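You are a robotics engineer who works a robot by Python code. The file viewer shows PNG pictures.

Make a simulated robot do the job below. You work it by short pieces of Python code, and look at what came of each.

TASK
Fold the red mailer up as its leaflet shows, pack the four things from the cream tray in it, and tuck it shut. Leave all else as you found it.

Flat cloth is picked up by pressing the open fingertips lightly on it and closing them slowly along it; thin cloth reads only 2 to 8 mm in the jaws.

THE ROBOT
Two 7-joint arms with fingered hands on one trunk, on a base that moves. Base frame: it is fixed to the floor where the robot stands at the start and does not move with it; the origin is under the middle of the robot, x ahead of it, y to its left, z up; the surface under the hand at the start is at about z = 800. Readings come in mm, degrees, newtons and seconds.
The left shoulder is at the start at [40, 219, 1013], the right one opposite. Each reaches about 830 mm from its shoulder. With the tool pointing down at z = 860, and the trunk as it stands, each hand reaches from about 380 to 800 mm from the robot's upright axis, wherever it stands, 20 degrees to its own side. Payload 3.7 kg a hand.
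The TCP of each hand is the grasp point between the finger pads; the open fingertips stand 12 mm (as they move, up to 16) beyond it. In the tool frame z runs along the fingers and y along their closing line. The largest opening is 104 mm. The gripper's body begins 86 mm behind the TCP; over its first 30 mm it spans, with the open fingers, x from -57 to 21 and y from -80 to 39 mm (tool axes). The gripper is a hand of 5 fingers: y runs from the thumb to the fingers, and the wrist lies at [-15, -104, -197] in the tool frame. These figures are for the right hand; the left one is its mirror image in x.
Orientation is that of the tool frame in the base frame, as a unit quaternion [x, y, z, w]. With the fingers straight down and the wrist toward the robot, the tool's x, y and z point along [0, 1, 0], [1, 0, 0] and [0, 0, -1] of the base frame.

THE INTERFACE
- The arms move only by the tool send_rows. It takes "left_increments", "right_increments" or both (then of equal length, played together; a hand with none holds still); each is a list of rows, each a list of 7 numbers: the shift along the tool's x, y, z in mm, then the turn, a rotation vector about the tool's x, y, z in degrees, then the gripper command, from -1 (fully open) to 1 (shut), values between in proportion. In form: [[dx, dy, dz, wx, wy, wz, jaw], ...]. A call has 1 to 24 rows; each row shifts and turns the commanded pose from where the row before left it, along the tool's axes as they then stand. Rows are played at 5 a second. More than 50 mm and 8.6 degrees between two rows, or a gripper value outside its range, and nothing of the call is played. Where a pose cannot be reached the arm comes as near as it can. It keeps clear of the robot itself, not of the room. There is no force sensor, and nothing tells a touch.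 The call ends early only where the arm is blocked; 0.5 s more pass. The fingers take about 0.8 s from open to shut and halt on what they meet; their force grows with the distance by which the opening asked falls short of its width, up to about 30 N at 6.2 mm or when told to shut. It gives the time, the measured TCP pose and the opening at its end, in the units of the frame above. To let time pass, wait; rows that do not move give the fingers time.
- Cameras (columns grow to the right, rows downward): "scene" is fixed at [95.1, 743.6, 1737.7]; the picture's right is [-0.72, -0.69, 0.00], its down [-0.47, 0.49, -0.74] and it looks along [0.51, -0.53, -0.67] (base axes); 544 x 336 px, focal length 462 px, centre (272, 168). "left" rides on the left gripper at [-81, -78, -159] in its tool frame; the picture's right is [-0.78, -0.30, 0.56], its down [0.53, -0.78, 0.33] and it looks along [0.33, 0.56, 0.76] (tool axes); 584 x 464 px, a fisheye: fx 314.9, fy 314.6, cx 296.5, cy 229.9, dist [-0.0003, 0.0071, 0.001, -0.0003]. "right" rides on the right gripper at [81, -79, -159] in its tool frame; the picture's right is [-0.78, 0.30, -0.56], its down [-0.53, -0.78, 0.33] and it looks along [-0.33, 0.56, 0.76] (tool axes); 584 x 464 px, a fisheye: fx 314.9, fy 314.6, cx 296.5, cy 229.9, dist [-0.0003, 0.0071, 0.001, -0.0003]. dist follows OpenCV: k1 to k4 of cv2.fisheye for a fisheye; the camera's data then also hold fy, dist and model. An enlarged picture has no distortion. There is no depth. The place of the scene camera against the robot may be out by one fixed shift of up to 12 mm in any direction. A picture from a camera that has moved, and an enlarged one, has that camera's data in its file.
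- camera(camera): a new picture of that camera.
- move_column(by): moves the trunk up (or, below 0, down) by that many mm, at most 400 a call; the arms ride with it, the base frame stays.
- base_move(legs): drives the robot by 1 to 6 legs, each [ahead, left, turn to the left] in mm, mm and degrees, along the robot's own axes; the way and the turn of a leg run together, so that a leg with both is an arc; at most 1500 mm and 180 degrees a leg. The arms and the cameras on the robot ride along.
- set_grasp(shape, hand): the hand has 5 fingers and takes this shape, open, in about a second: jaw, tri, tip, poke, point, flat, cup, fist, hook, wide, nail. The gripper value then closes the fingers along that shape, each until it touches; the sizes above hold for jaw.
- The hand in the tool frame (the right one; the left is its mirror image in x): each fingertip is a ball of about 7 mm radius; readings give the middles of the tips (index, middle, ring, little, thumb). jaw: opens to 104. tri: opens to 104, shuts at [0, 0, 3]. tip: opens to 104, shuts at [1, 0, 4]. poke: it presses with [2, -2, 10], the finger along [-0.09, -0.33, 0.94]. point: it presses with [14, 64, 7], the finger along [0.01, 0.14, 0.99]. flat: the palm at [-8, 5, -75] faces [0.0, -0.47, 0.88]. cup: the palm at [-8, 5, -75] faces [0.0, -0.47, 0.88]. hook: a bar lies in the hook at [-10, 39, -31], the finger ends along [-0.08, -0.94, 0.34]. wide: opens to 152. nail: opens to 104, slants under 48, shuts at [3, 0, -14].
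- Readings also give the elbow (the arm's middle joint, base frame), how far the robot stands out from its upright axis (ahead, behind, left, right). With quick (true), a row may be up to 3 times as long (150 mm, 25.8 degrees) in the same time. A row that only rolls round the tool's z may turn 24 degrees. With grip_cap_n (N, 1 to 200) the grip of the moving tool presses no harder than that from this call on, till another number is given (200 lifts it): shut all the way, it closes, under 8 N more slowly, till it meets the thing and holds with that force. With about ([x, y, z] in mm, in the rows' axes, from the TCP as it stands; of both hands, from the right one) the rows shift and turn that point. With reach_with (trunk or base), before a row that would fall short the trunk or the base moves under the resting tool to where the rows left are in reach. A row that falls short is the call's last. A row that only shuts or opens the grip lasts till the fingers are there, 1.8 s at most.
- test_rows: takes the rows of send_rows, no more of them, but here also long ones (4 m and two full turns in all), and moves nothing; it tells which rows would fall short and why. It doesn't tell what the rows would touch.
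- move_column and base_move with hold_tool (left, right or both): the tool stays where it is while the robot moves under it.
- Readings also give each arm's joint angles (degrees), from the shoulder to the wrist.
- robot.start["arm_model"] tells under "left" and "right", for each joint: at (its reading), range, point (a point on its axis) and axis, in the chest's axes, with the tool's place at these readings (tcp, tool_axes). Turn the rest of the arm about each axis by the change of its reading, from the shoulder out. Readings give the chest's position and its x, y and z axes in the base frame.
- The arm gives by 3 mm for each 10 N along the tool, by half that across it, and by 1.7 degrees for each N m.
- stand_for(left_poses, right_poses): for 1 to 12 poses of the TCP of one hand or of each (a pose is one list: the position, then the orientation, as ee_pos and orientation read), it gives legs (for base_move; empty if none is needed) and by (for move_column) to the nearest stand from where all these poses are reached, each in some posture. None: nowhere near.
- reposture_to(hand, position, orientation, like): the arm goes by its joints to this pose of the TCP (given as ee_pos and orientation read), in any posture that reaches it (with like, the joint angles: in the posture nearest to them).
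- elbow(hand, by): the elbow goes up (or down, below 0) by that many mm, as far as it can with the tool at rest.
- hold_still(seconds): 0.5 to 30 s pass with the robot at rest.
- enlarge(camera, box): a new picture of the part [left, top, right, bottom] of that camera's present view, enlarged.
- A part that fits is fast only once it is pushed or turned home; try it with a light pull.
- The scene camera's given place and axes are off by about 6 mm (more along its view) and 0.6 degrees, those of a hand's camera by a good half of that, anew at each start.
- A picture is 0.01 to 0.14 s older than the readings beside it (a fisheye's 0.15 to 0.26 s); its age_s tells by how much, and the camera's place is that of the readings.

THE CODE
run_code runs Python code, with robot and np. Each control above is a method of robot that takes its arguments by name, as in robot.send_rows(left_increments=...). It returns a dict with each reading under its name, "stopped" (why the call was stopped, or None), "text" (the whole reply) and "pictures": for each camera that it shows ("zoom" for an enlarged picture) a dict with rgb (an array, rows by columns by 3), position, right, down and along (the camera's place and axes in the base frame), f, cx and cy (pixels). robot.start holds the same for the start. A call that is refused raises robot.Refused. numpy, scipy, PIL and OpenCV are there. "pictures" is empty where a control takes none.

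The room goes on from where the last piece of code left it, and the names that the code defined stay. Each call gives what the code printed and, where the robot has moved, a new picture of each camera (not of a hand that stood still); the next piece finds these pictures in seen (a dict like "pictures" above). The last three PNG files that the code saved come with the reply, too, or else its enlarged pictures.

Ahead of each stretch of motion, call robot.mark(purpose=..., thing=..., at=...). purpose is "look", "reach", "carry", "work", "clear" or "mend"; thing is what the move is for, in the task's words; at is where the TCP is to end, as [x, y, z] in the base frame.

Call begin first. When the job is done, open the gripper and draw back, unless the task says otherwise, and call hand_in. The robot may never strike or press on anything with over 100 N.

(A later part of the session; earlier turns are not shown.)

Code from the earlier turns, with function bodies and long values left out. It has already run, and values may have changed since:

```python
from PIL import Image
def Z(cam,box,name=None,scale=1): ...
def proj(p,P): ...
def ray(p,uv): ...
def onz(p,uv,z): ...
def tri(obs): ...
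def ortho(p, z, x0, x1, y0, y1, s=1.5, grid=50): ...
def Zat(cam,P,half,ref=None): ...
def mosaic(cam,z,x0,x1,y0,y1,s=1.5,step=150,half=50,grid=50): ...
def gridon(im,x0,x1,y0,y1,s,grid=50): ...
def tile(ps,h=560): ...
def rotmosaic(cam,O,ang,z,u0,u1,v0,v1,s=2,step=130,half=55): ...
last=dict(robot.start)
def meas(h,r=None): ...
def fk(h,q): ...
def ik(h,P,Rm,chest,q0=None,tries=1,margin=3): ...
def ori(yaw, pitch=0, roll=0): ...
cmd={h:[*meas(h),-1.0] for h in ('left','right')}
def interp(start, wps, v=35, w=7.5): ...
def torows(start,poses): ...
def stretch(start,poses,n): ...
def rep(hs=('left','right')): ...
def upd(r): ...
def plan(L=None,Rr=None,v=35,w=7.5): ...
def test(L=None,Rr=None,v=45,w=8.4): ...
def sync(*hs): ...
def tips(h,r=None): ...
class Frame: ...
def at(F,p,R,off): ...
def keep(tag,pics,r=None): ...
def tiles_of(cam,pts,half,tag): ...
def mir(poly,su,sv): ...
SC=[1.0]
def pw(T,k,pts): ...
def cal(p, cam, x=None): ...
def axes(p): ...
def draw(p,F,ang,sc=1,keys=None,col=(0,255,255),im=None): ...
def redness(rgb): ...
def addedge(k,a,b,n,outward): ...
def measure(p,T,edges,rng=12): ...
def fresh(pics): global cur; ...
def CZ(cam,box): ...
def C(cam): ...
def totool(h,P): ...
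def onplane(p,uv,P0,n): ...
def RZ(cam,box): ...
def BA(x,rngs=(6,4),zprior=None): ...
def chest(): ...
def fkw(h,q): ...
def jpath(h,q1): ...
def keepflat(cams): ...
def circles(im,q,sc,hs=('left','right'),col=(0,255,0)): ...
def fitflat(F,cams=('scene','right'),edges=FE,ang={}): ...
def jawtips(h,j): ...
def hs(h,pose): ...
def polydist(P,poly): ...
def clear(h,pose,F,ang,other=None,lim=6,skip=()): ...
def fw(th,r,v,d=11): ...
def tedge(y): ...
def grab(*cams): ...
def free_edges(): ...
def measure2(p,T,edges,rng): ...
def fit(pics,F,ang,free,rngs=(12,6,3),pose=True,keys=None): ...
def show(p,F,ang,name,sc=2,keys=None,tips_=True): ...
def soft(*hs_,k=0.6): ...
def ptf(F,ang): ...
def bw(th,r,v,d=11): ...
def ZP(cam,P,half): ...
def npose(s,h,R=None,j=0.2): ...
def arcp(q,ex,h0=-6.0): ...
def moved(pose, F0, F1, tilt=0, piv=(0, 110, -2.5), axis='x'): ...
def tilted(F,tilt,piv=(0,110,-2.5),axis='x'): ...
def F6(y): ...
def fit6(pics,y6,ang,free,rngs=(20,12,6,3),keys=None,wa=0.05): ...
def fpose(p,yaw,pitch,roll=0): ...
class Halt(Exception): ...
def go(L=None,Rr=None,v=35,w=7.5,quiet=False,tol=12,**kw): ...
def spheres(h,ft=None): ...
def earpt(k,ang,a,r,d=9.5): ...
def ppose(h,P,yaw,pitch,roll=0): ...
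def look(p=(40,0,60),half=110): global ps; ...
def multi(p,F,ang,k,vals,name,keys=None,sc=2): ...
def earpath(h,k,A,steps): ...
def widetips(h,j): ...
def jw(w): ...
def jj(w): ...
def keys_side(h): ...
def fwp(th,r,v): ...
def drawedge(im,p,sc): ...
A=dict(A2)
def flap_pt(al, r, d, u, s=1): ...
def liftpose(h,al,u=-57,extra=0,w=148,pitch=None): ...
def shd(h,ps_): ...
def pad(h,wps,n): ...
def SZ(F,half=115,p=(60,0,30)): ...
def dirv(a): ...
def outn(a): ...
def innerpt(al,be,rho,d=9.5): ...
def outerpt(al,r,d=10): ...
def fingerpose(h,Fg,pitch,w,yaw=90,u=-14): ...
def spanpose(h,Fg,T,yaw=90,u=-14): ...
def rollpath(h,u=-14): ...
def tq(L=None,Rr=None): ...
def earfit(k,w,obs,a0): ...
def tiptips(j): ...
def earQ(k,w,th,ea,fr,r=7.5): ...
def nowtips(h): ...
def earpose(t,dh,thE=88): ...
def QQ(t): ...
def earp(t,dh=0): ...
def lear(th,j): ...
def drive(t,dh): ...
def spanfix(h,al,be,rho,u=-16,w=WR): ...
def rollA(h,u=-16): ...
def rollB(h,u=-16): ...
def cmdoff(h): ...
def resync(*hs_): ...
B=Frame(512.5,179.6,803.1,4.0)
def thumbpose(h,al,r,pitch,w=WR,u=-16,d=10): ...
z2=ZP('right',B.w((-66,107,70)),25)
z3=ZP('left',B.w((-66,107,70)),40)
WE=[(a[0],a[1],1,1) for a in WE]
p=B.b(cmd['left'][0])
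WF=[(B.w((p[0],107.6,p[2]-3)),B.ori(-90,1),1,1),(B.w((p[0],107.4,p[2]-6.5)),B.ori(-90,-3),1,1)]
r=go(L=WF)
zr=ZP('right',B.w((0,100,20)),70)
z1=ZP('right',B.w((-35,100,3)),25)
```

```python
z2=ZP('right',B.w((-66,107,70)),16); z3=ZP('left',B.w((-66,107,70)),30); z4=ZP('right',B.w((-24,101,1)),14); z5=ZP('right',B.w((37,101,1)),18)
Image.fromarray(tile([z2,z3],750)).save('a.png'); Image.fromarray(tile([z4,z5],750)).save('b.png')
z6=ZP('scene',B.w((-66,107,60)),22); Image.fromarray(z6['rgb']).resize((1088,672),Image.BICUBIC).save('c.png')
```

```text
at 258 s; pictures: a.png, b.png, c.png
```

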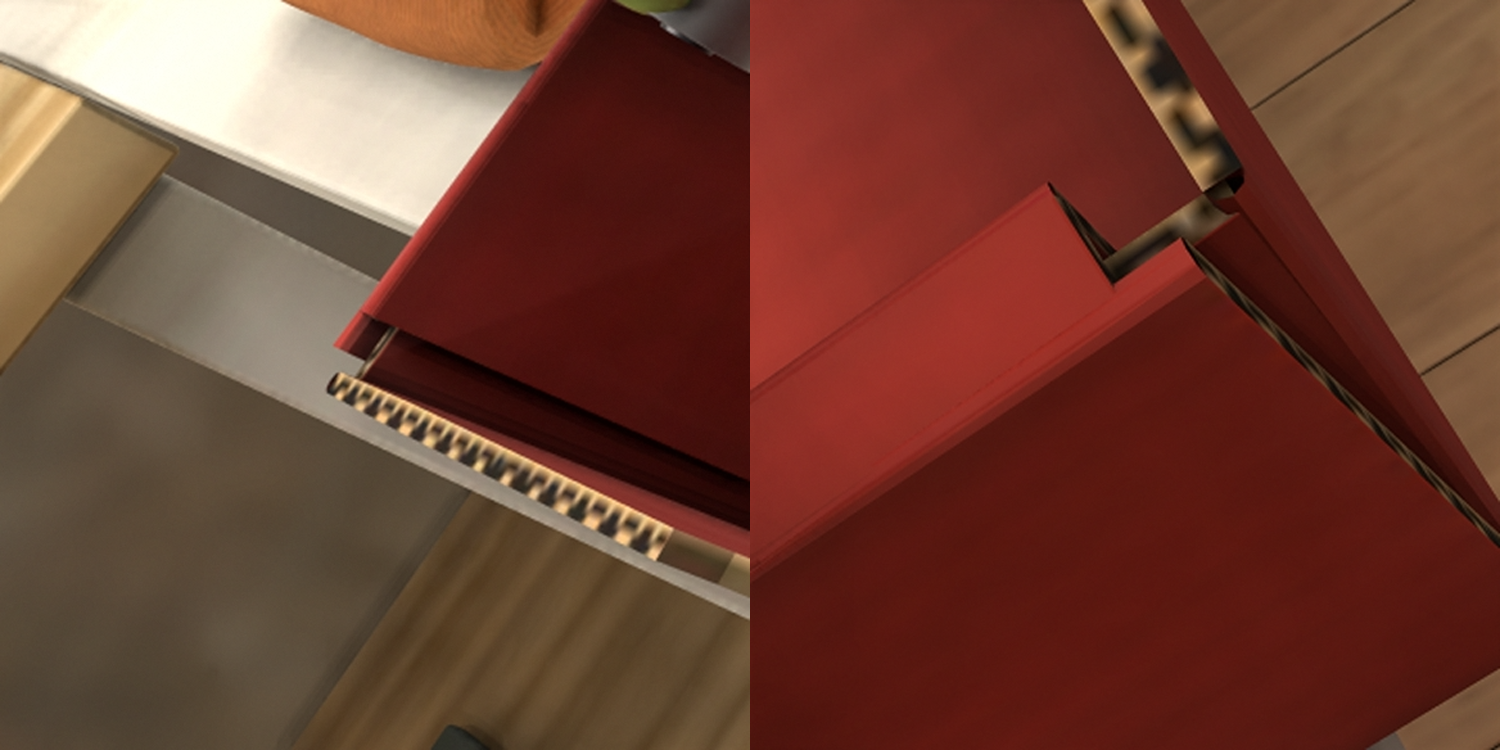

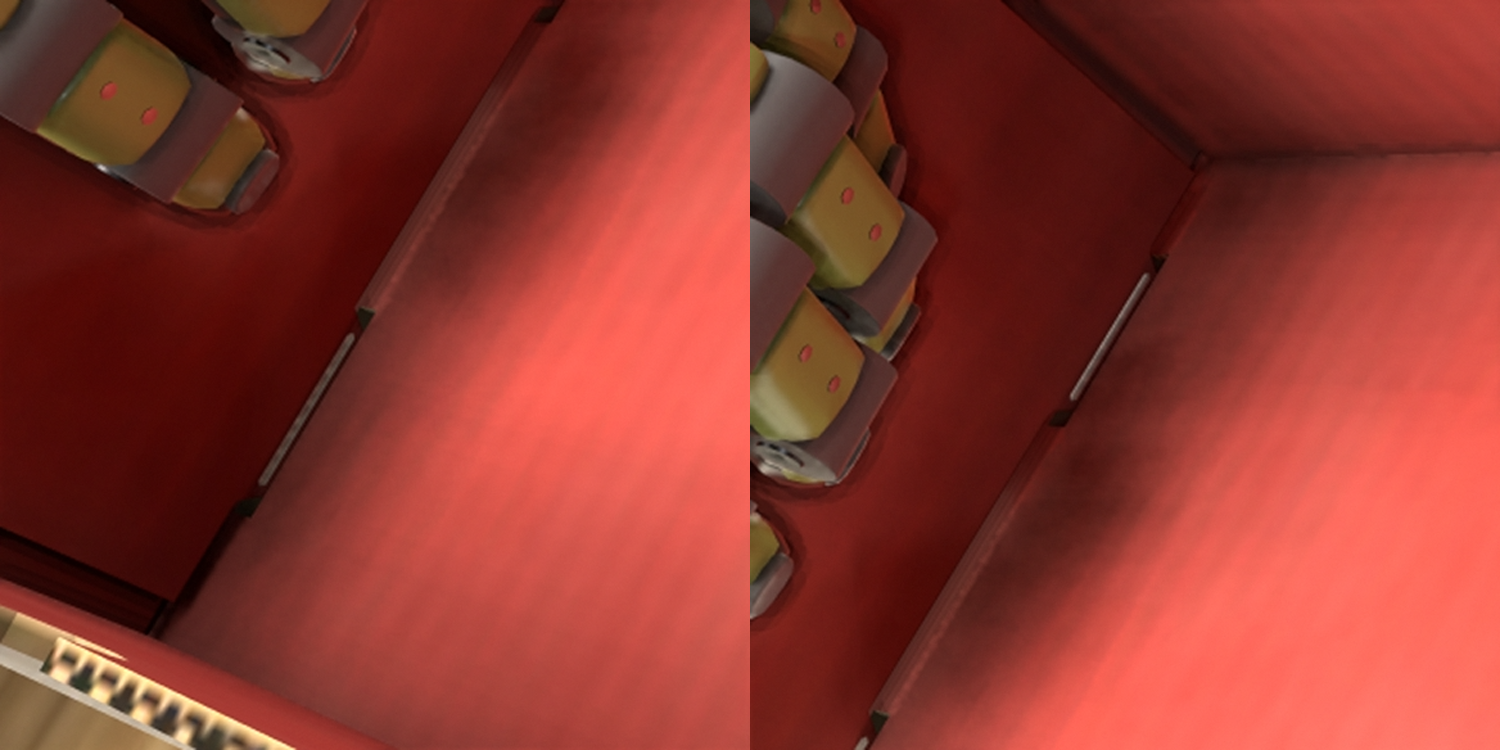

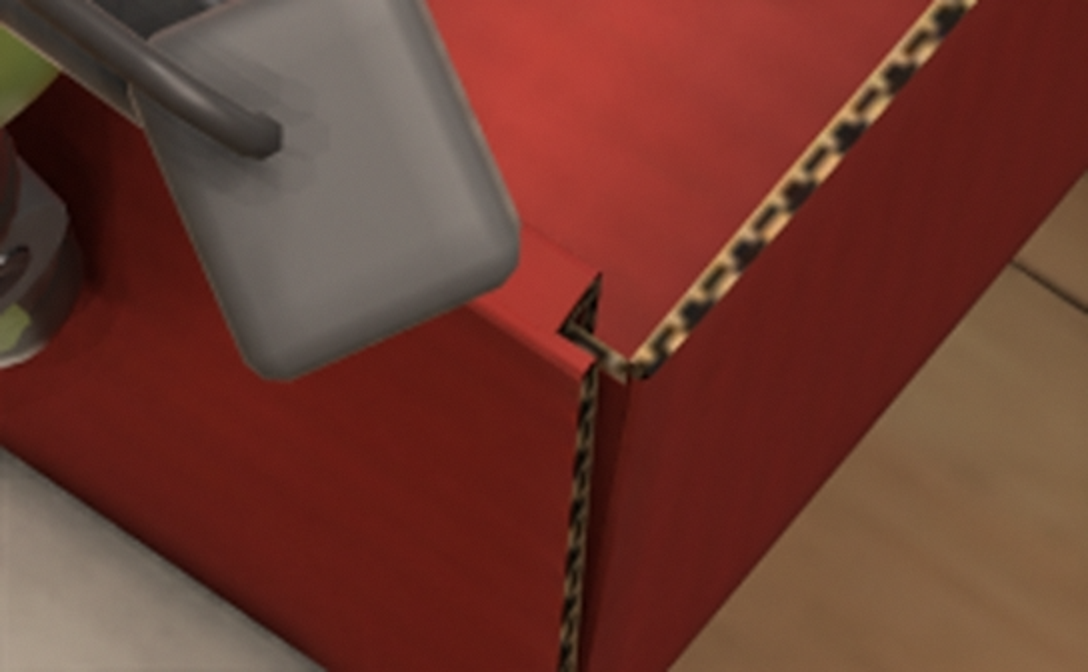

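```python
p=B.b(cmd['left'][0])
WF=[(B.w((p[0],107.4,p[2]-1)),B.ori(-90,-4),1,1),(B.w((p[0],107.4,p[2]-3)),B.ori(-90,-6),1,1),(B.w((p[0],107.4,p[2]-5)),B.ori(-90,-8),1,1)]
r=go(L=WF,grip_cap_n=9); print([l for l in r['text'].split('\n') if not l.startswith(('left','right','chest','stands','robot','trunk','t:'))])
print(np.round([B.b(x) for x in tips('left')],1))
pics=look((0,20,50),105)
z2=ZP('right',B.w((-66,107,70)),16); z3=ZP('left',B.w((-66,107,70)),30); z4=ZP('right',B.w((-24,101,1)),14); z5=ZP('right',B.w((37,101,1)),18)
Image.fromarray(tile([z2,z3],750)).save('a.png'); Image.fromarray(tile([z4,z5],750)).save('b.png')
```

```text
left tcp [496.5 284.5 834.9] err [ 1.5 -1.5  3.4] rot [ 0.4 -0.1 -0.1] w 13.9 q [ 104   33 -127   88  -47   43  120] elb [ 302  526 1178]
[]
[[-14.6  97.2  27.5]
 [  1.2  95.2  27.5]
 [ 18.3  93.5  30.3]
 [ 34.8  93.4  41.8]
 [ -9.1 114.9  31.5]]
at 259 s; pictures: scene, left, a.png, b.png
```

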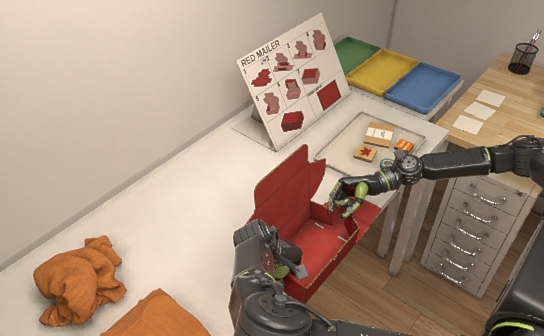

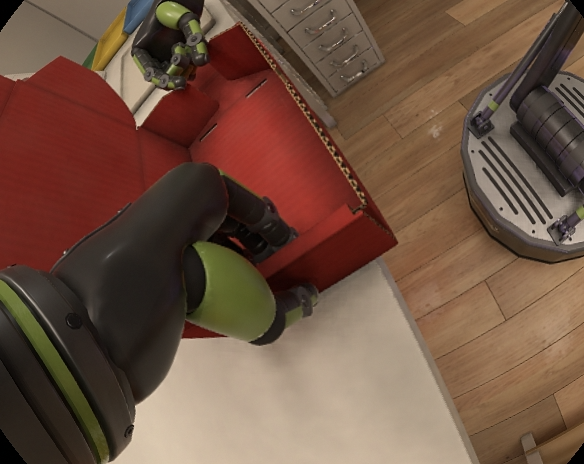

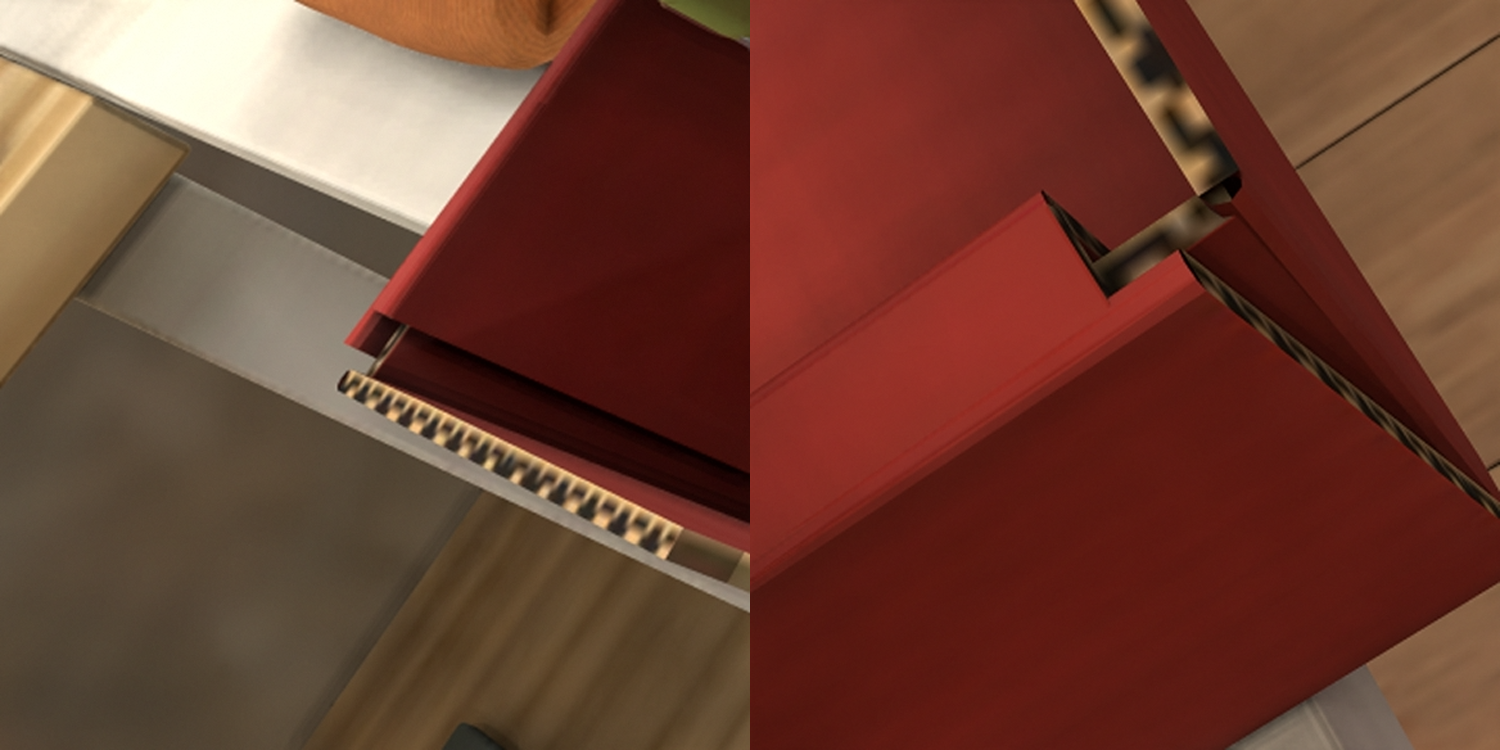

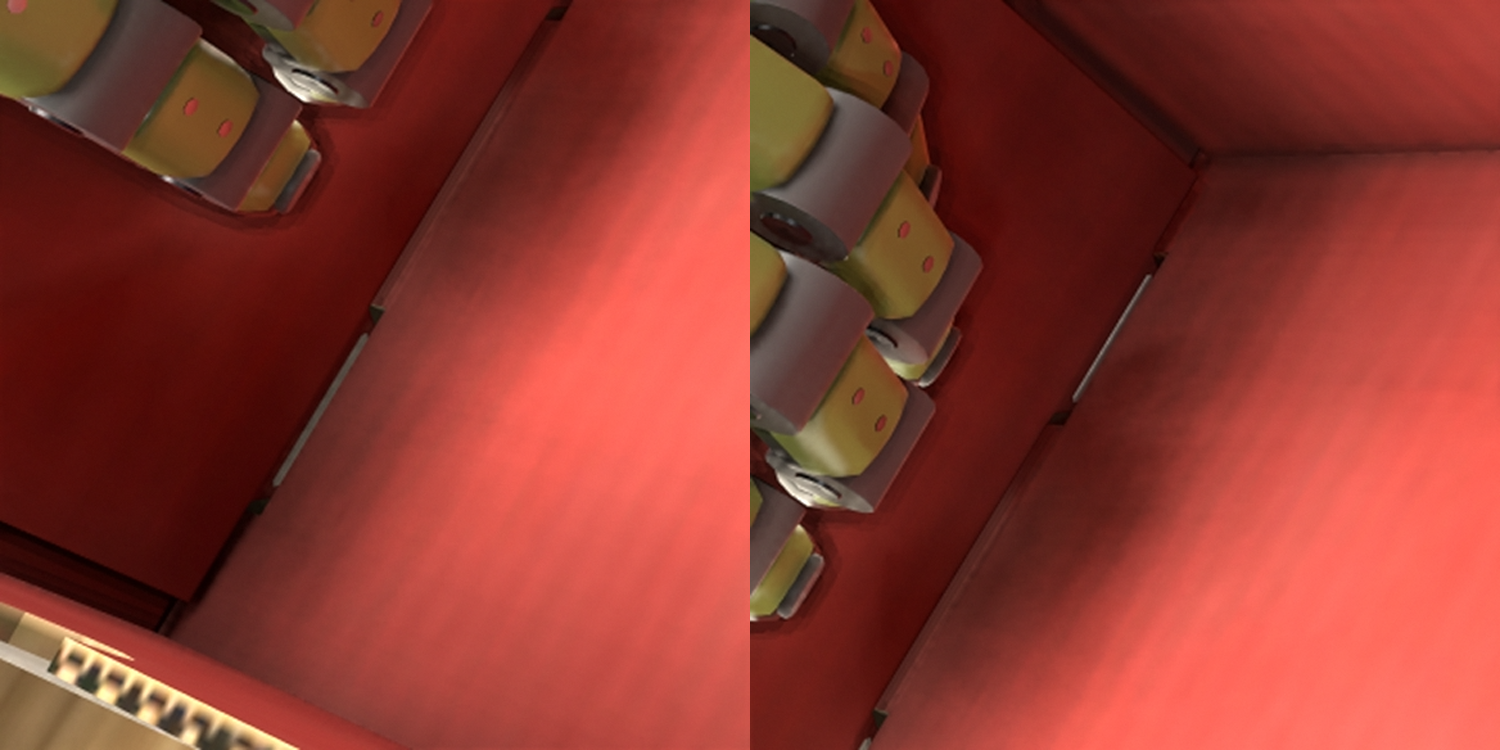

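```python
print([k for k in r.keys()])
p=B.b(cmd['left'][0])
robot.mark(purpose='clear',thing='red mailer left inner wall',at=[float(x) for x in B.w((p[0],105,p[2]+4))])
r=go(L=[(B.w((p[0],106,p[2]+3)),B.ori(-90,-5),jw(32),2)])
print(np.round([B.b(x) for x in tips('left')],1))
pics=look((0,20,50),105)
z2=ZP('right',B.w((-66,107,70)),16); z3=ZP('left',B.w((-66,107,70)),30); z4=ZP('right',B.w((-24,101,1)),14); z5=ZP('right',B.w((37,101,1)),18)
Image.fromarray(tile([z2,z3],750)).save('a.png'); Image.fromarray(tile([z4,z5],750)).save('b.png')
```

```text
['stopped', 'text', 't', 'left_ee_pos', 'left_orientation', 'left_grip_width', 'left_shape', 'left_fingertips', 'left_joint angles', 'left_elbow', 'right_ee_pos', 'right_orientation', 'right_grip_width', 'right_shape', 'right_fingertips', 'right_joint angles', 'right_elbow', "left joints allow a turn about the tool's z of", 'trunk travel left (down, up)', 'robot x, y, heading', 'stands out', 'chest position', 'chest axes', 'pictures']
left tcp [495.2 284.9 833.7] err [ 0.1  0.3 -0.8] rot [ 0.5 -0.3  0. ] w 28.0 q [ 103   35 -125   89  -46   43  118] elb [ 297  537 1172]
[[-16.3  84.3  24.1]
 [  1.   85.8  25.4]
 [ 17.   84.3  28.8]
 [ 33.3  83.4  41.1]
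 [-10.  127.1  29.6]]
at 260 s; pictures: scene, left, a.png, b.png
```

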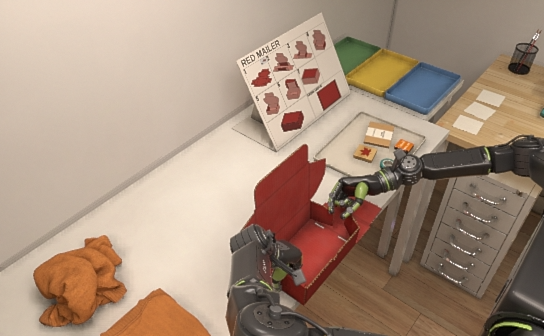

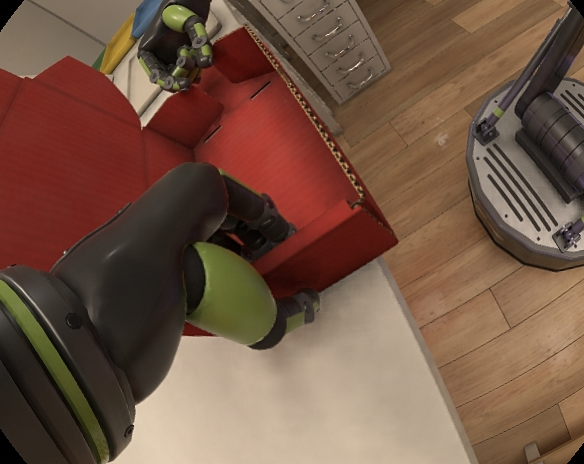

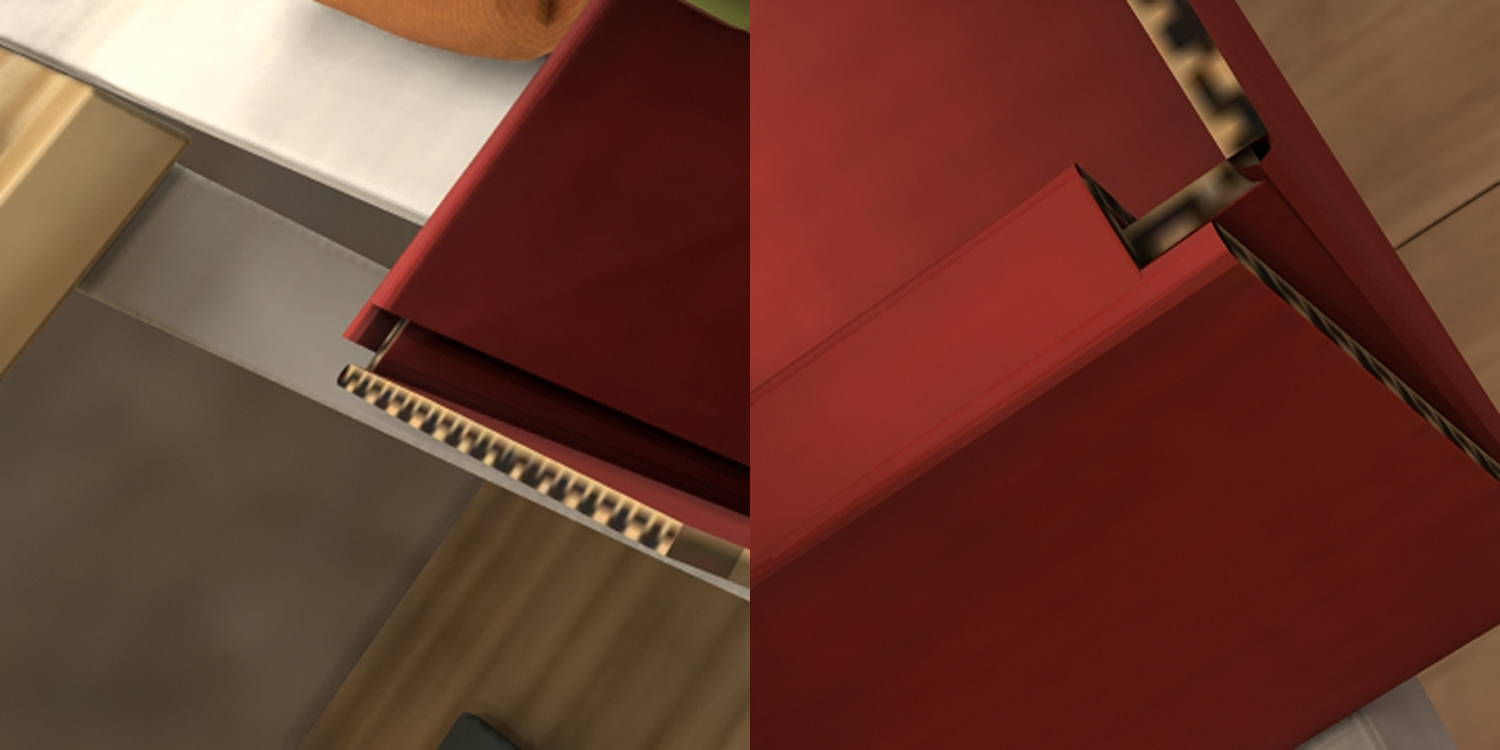

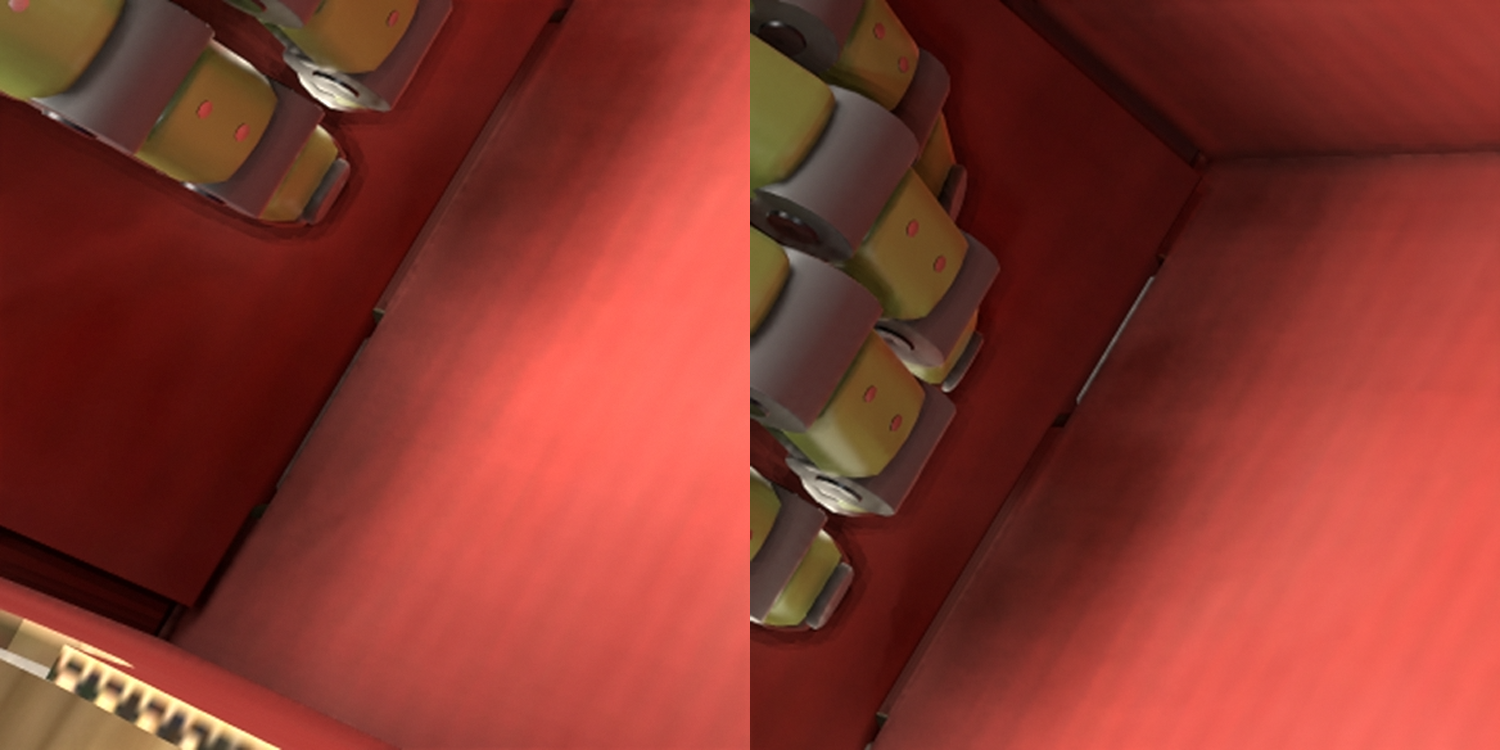

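```python
resync('left')
B2,A2=fit([pics[0],pics[1]],B,{**A,'B':87,'oL':90,'sL':85,'iL':95},['B','lid'],rngs=(8,5,3),keys=['floor','B','lid','tuck','dL','dR','oR','iR','sR'])
def tipat(h,P,R,j,i=1): return (at(B,P,R,widetips(h,j)[i]),R,j)
R0_=B.ori(-90,0); j=jw(32); p=B.b(cmd['left'][0])
wl=[(B.w((p[0]+2,107,88)),B.ori(-90,-2),j,2),tipat('left',(5,104,90),R0_,j)+(1,),tipat('left',(5,104,82),R0_,j)+(1,),tipat('left',(5,104,76.5),R0_,j)+(1,)]
robot.mark(purpose='work',thing='red mailer left inner wall (press its top down)',at=[float(x) for x in wl[-1][0]])
go(L=wl)
print(np.round([B.b(x) for x in tips('left')],1))
pics=look((0,20,50),105)
z2=ZP('right',B.w((-66,107,70)),16); z4=ZP('right',B.w((-24,101,1)),14); z5=ZP('right',B.w((37,101,1)),18); z3=ZP('right',B.w((0,107,74)),30)
Image.fromarray(tile([z2,z3],750)).save('a.png'); Image.fromarray(tile([z4,z5],750)).save('b.png')
```

```text
pose [515.1 178.5   4.4] {'B': (87.9, 2), 'lid': (-0.5, 0)} n 90 med 0.26
left tcp [497.1 305.8 887.5] err [-0.6 -0.1  3.9] rot [ 0.1 -0.1 -0.1] w 33.0 q [ 106   42 -121   89  -42   50  113] elb [ 269  567 1178]
[[-11.3 105.6  81.4]
 [  5.1 104.8  81.1]
 [ 20.2 103.3  83.3]
 [ 36.9 101.4  96.4]
 [ -7.2 151.3  81.8]]
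at 262 s; pictures: scene, left, a.png, b.png
```

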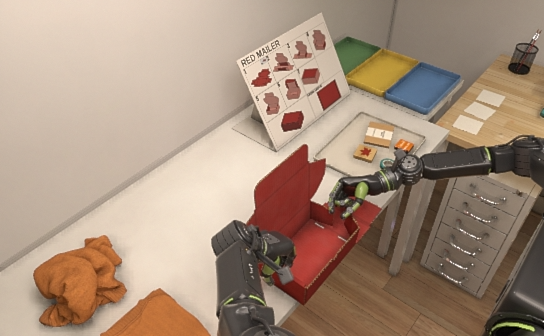

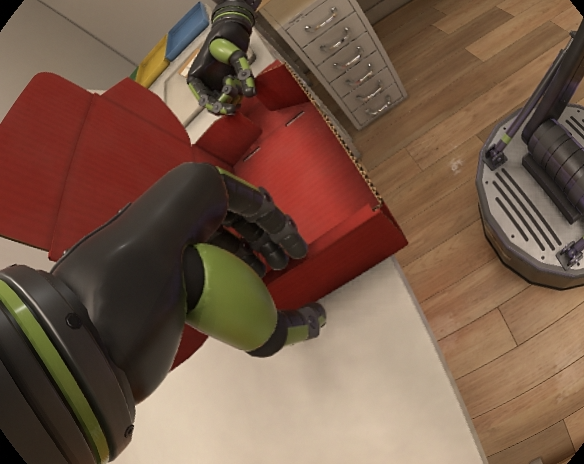

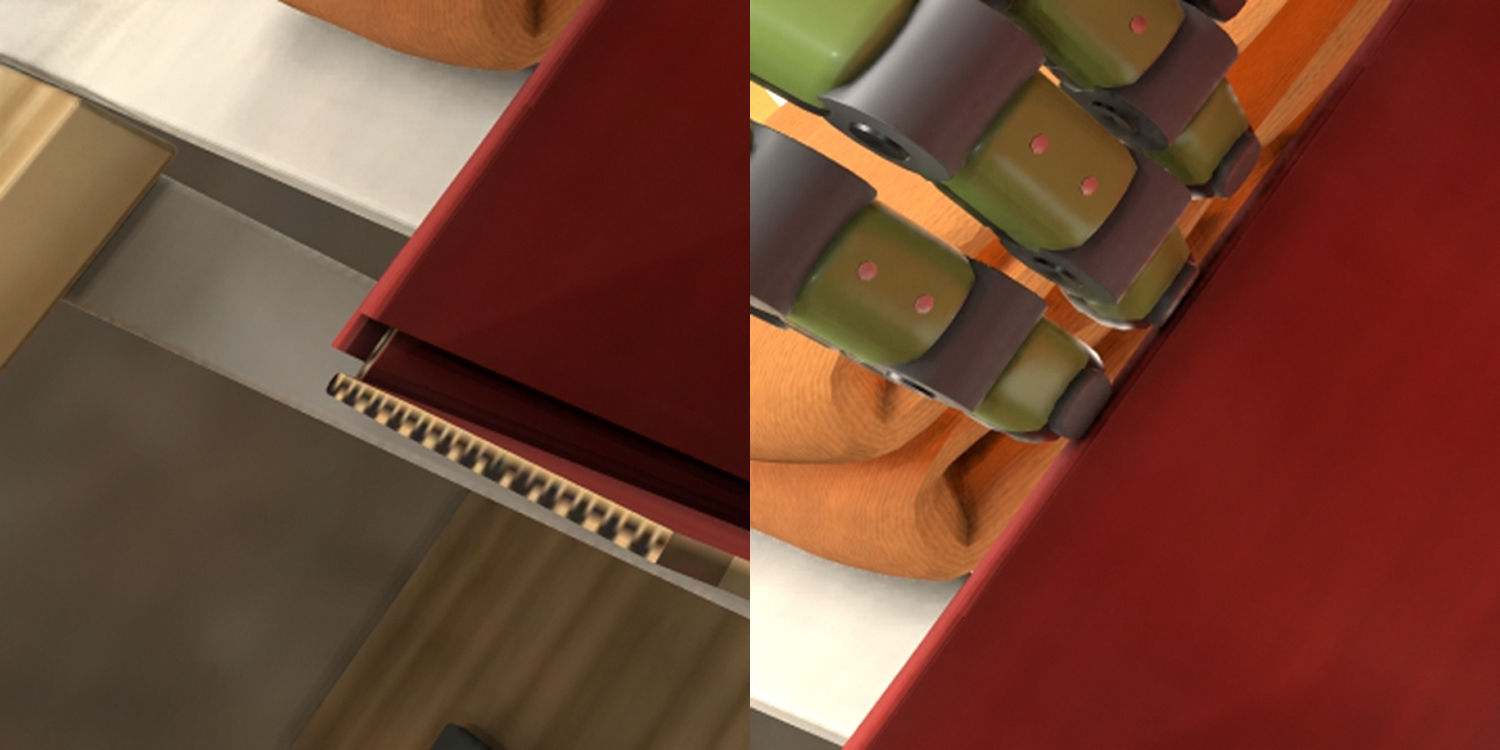

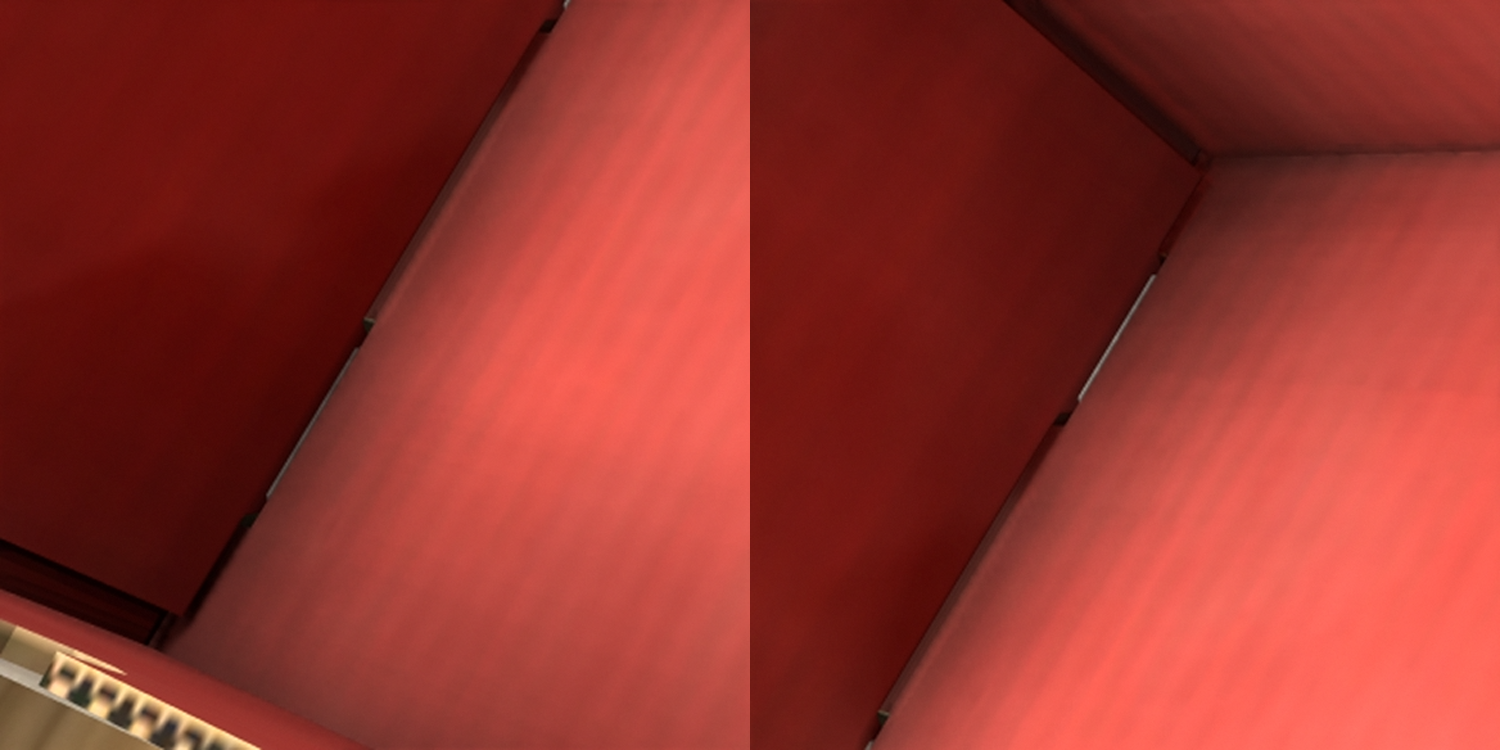

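```python
B=Frame(514.5,178.7,803.1,4.35); A.update({'oL':90,'sL':86,'iL':93,'eFL':90,'eBL':90,'B':86,'F':85})
j=jw(60)
wl=[(cmd['left'][0]+B.R.apply([0,-6,16]),cmd['left'][1],jw(36),1),(B.w((-10,44,100)),R0_,jw(56),2),(B.w((-10,38,45)),R0_,j,2),(B.w((-10,38,15)),R0_,j,1),(B.w((-10,38,3.5)),R0_,j,1)]
Rh=B.ori(0,0,76)
wr=[(cmd['right'][0]+[0,0,16],cmd['right'][1],cmd['right'][2],1),(B.w((0,-150,90)),Rh,cmd['right'][2],2),(B.w((0,-158,62)),Rh,jj(74),2),(B.w((0,-152,54)),Rh,jj(74),2)]
P,n=plan(wl,wr)
for a,b in zip(P['left'],P['right']): print(np.round(B.b(a[0])),clear('left',a,B,A,b,lim=6),'|',clear('right',b,B,{**A,'eFR':62,'eBR':78}))
r=tq(L=wl,Rr=wr); print(r)
robot.mark(purpose='reach',thing='red mailer floor and right ears',at=[float(x) for x in wl[-1][0]])
go(L=wl,Rr=wr)
pics=look((0,0,50),105)
B2,A2=fit([pics[0],pics[1],pics[2]],B,A,['B','lid'],rngs=(10,6,3),keys=['floor','B','lid','tuck','dL','dR','oR','iR','sR'])
show(pics[0],B2,A2,'a.png',sc=2); show(pics[1],B2,A2,'b.png',sc=2)
```

```text
[ -7. 122.  96.]  | 
[-9. 83. 98.]  | 
[-10.  44. 100.]  | 
[-10.  41.  72.]  | 
[-10.  38.  45.]  | 
[-10.  38.  15.] floor/middle10:4 iL/thumb46:5 | 
[-10.  38.   4.] floor/middle10:-7 iL/thumb46:5 table/middle10:-4 | 
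('every row is in reach', 7)
left tcp [502.7 213.7 814.6] err [ 1.1 -2.1  8. ] rot [-0.1 -0.2 -0.1] w 59.8 q [  96   28 -121   84  -44   37  118] elb [ 323  502 1140]
right tcp [527.1  26.6 856.5] err [ 1.1 -0.5 -0.6] rot [ 0.3 -0.2 -0.1] w 77.0 q [ 26  54 -46  96 141 -21  -7] elb [ 194 -328  950]
pose [513.7 178.3   4.6] {'B': (87.2, 12), 'lid': (-0.3, 0)} n 115 med 0.46
at 265 s; pictures: scene, right, left, a.png, b.png
```

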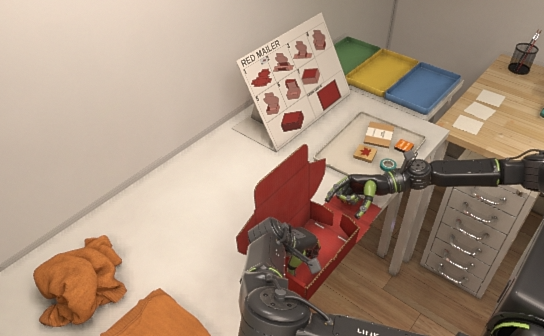

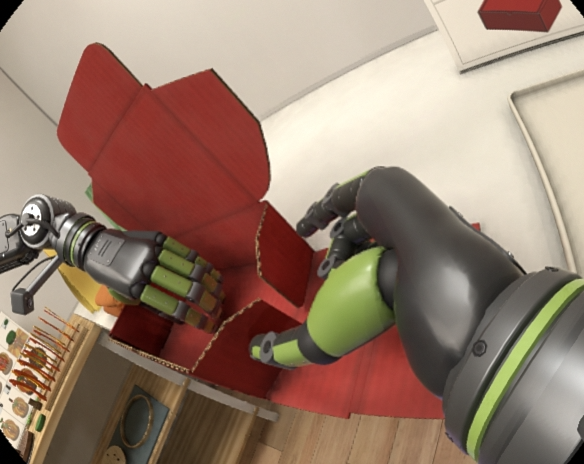

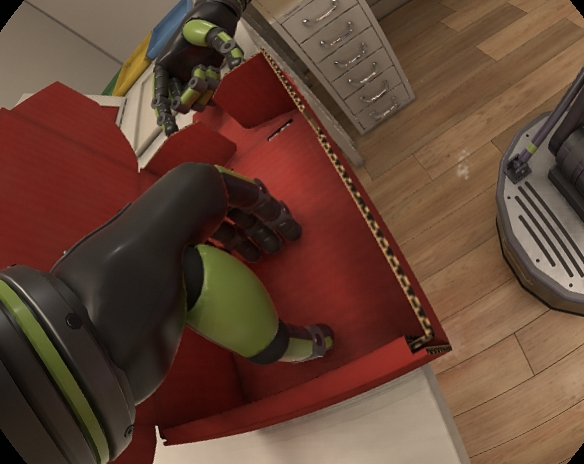

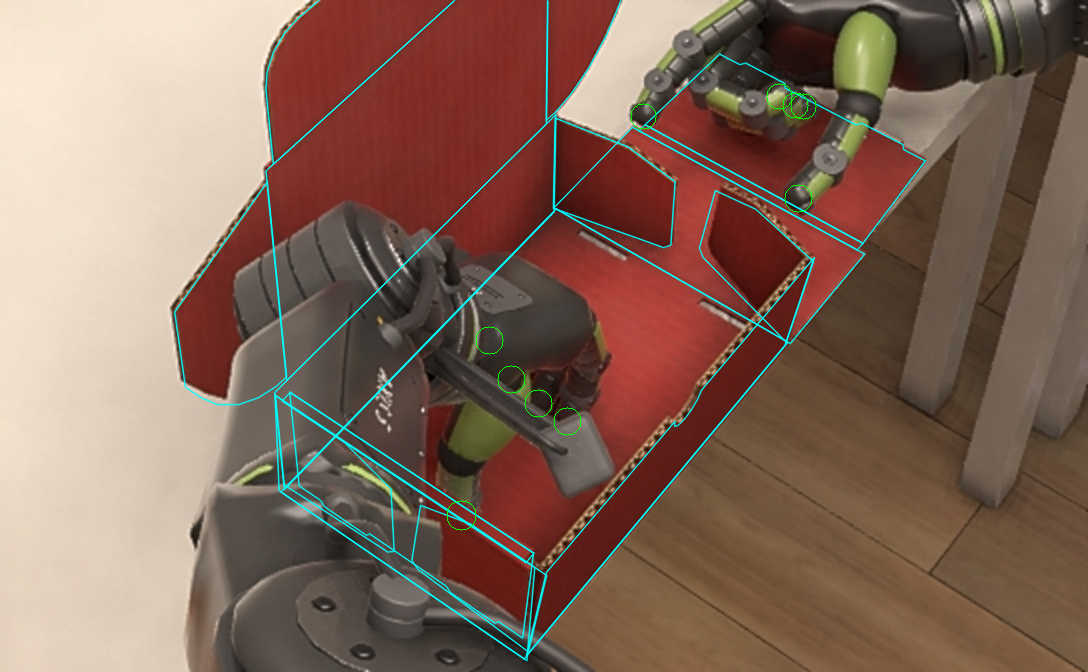

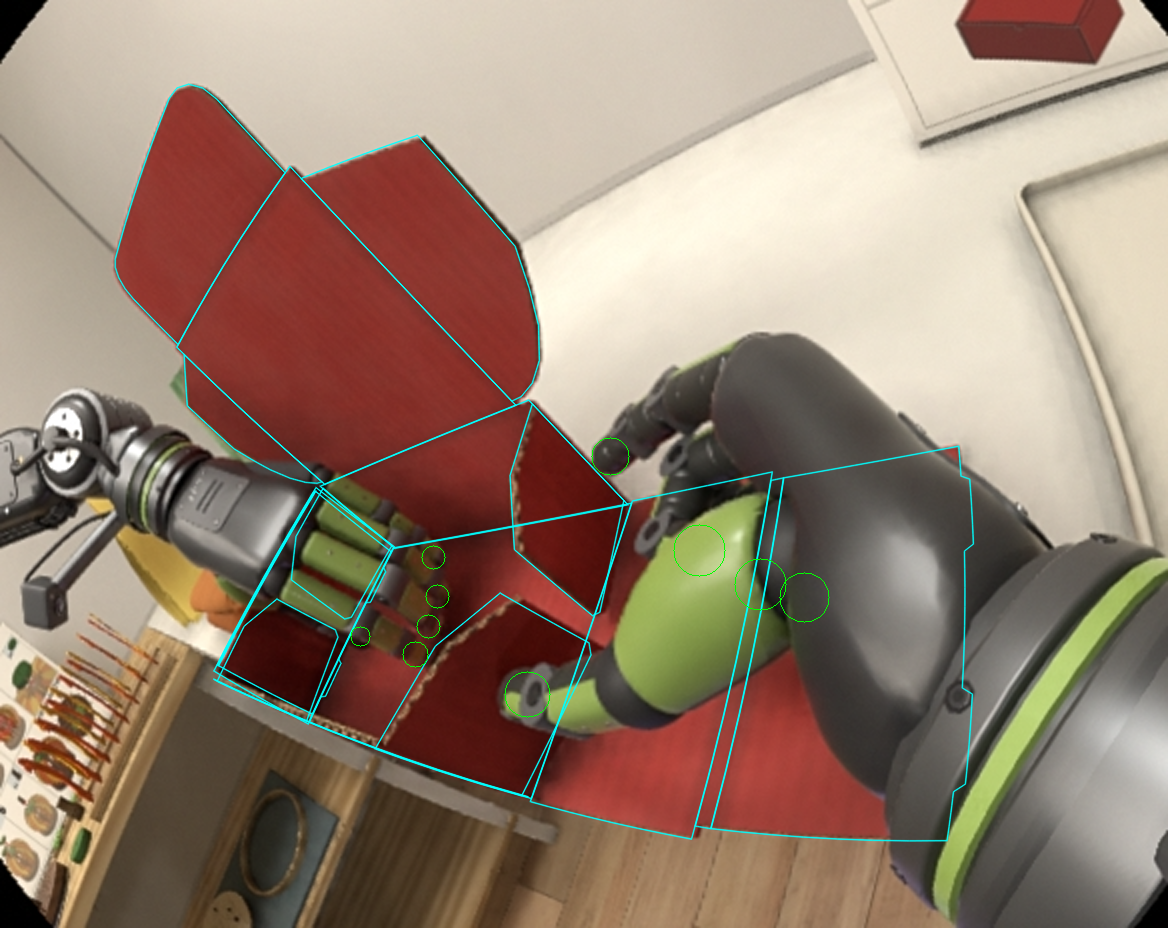

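```python
resync('right')
B=Frame(513.9,178.4,803.1,4.55); A.update({'B':87.2,'F':86,'eFR':69,'eBR':79})
print(last['right_fingertips'])
Rh=B.ori(0,0,76); j=cmd['right'][2]
pin=(B.w((-0.5,-73,50)),Rh,j)
print(clear('right',pin,B,{**A,'eFR':160,'eBR':160},cmd['left'],lim=8))
wr=[(B.w((-0.5,-125,52)),Rh,j,1),pin+(3,)]
r=tq(Rr=wr); print(r)
robot.mark(purpose='work',thing='red mailer right ears',at=[float(x) for x in pin[0]])
go(Rr=wr)
pics=look((0,-40,50),80)
An={**A,'eFR':160,'eBR':160}
show(pics[0],B,An,'a.png',sc=2); show(pics[2],B,An,'b.png',sc=2)
```

```text
[[0.0, 44.1, 4.6], [-9.0, -3.4, -46.7], [-25.0, -7.2, -55.1], [-35.3, -7.7, -62.0], [-0.5, -45.4, 2.8]]
eFR/thumb40:3 eBR/index0:4
('every row is in reach', 4)
right tcp [519.3 102.9 852.7] err [ 0.1 -2.7 -0.4] rot [ 0.3 -0.1  0.2] w 46.1 q [ 34  48 -60  99 132  -9   2] elb [ 227 -300  944]
at 266 s; pictures: scene, right, a.png, b.png
```

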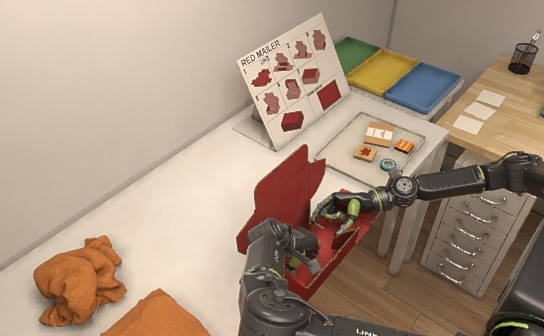

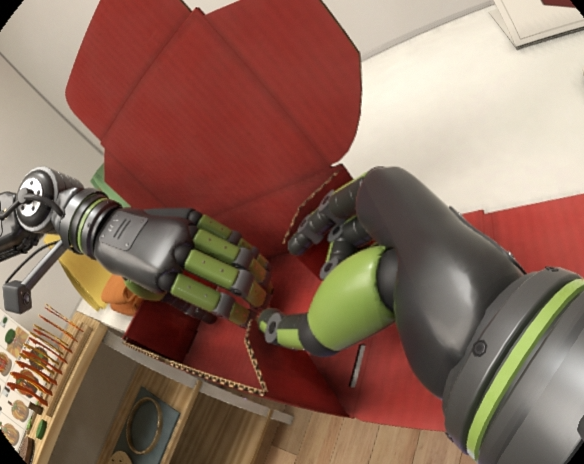

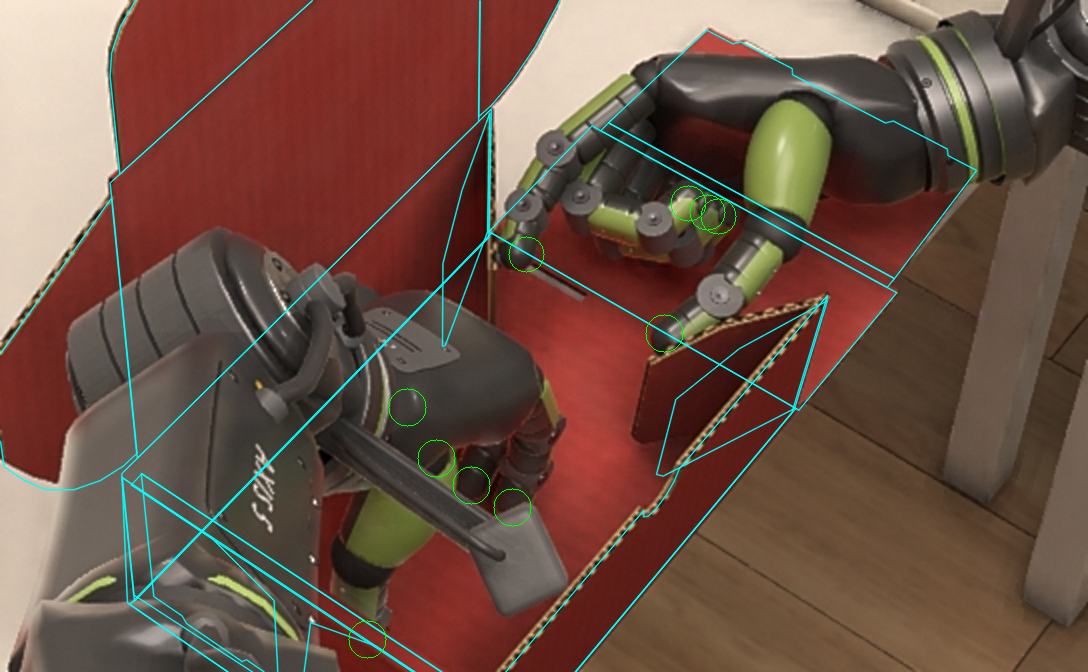

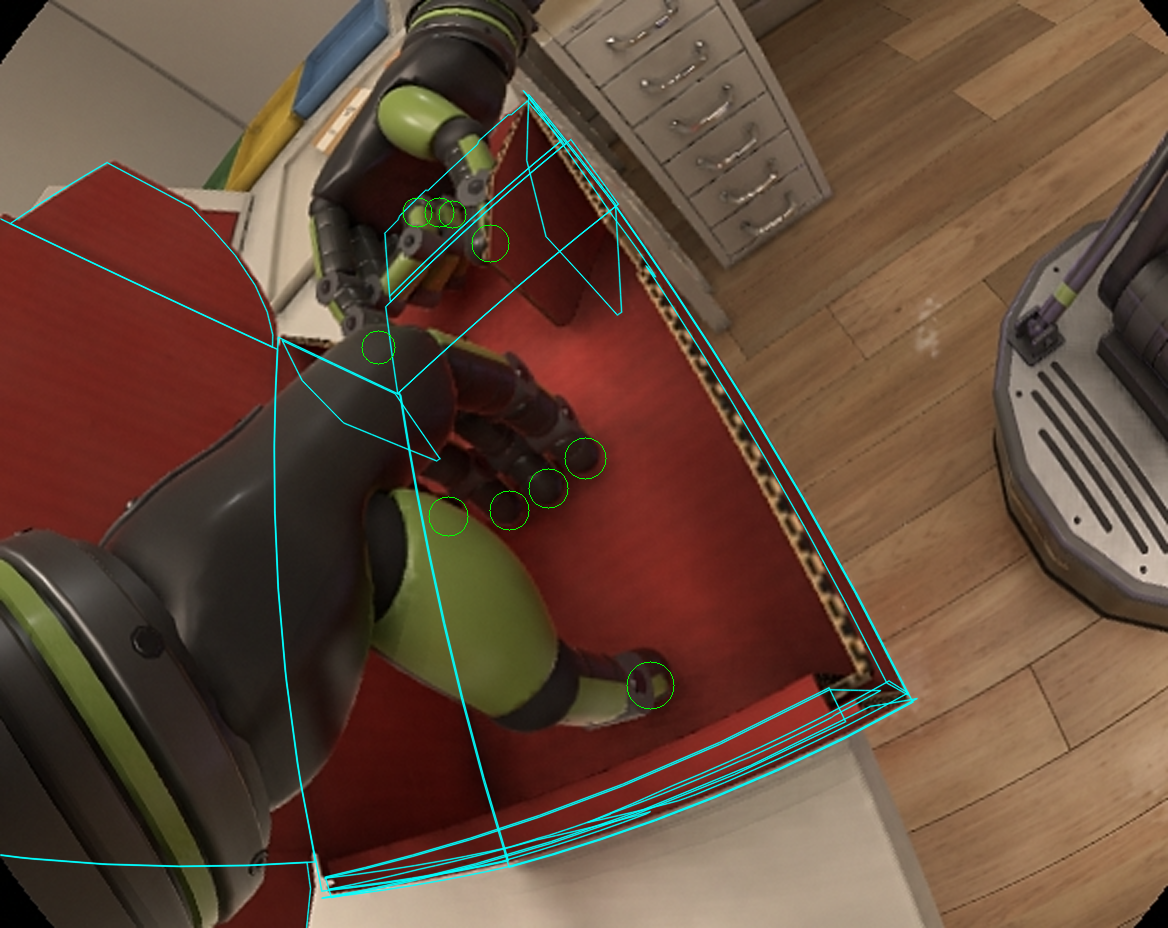

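```python
go(Rr=[(pin[0],Rh,jj(84),1),(pin[0],Rh,jj(84),1)])
print(last['right_fingertips'])
pics=look((0,-40,50),80)
show(pics[0],B,An,'a.png',sc=2)
```

```text
right tcp [518.3 102.8 852.2] err [-0.9 -2.8 -0.9] rot [ 0.3 -0.1  0.2] w 31.8 q [ 34  48 -60  99 132  -9   1] elb [ 225 -301  945]
[[0.6, 26.5, 5.7], [-9.6, -5.0, -49.7], [-24.5, -7.1, -57.2], [-36.2, -7.8, -64.6], [0.8, -27.8, 4.9]]
at 268 s; pictures: scene, right, a.png
```

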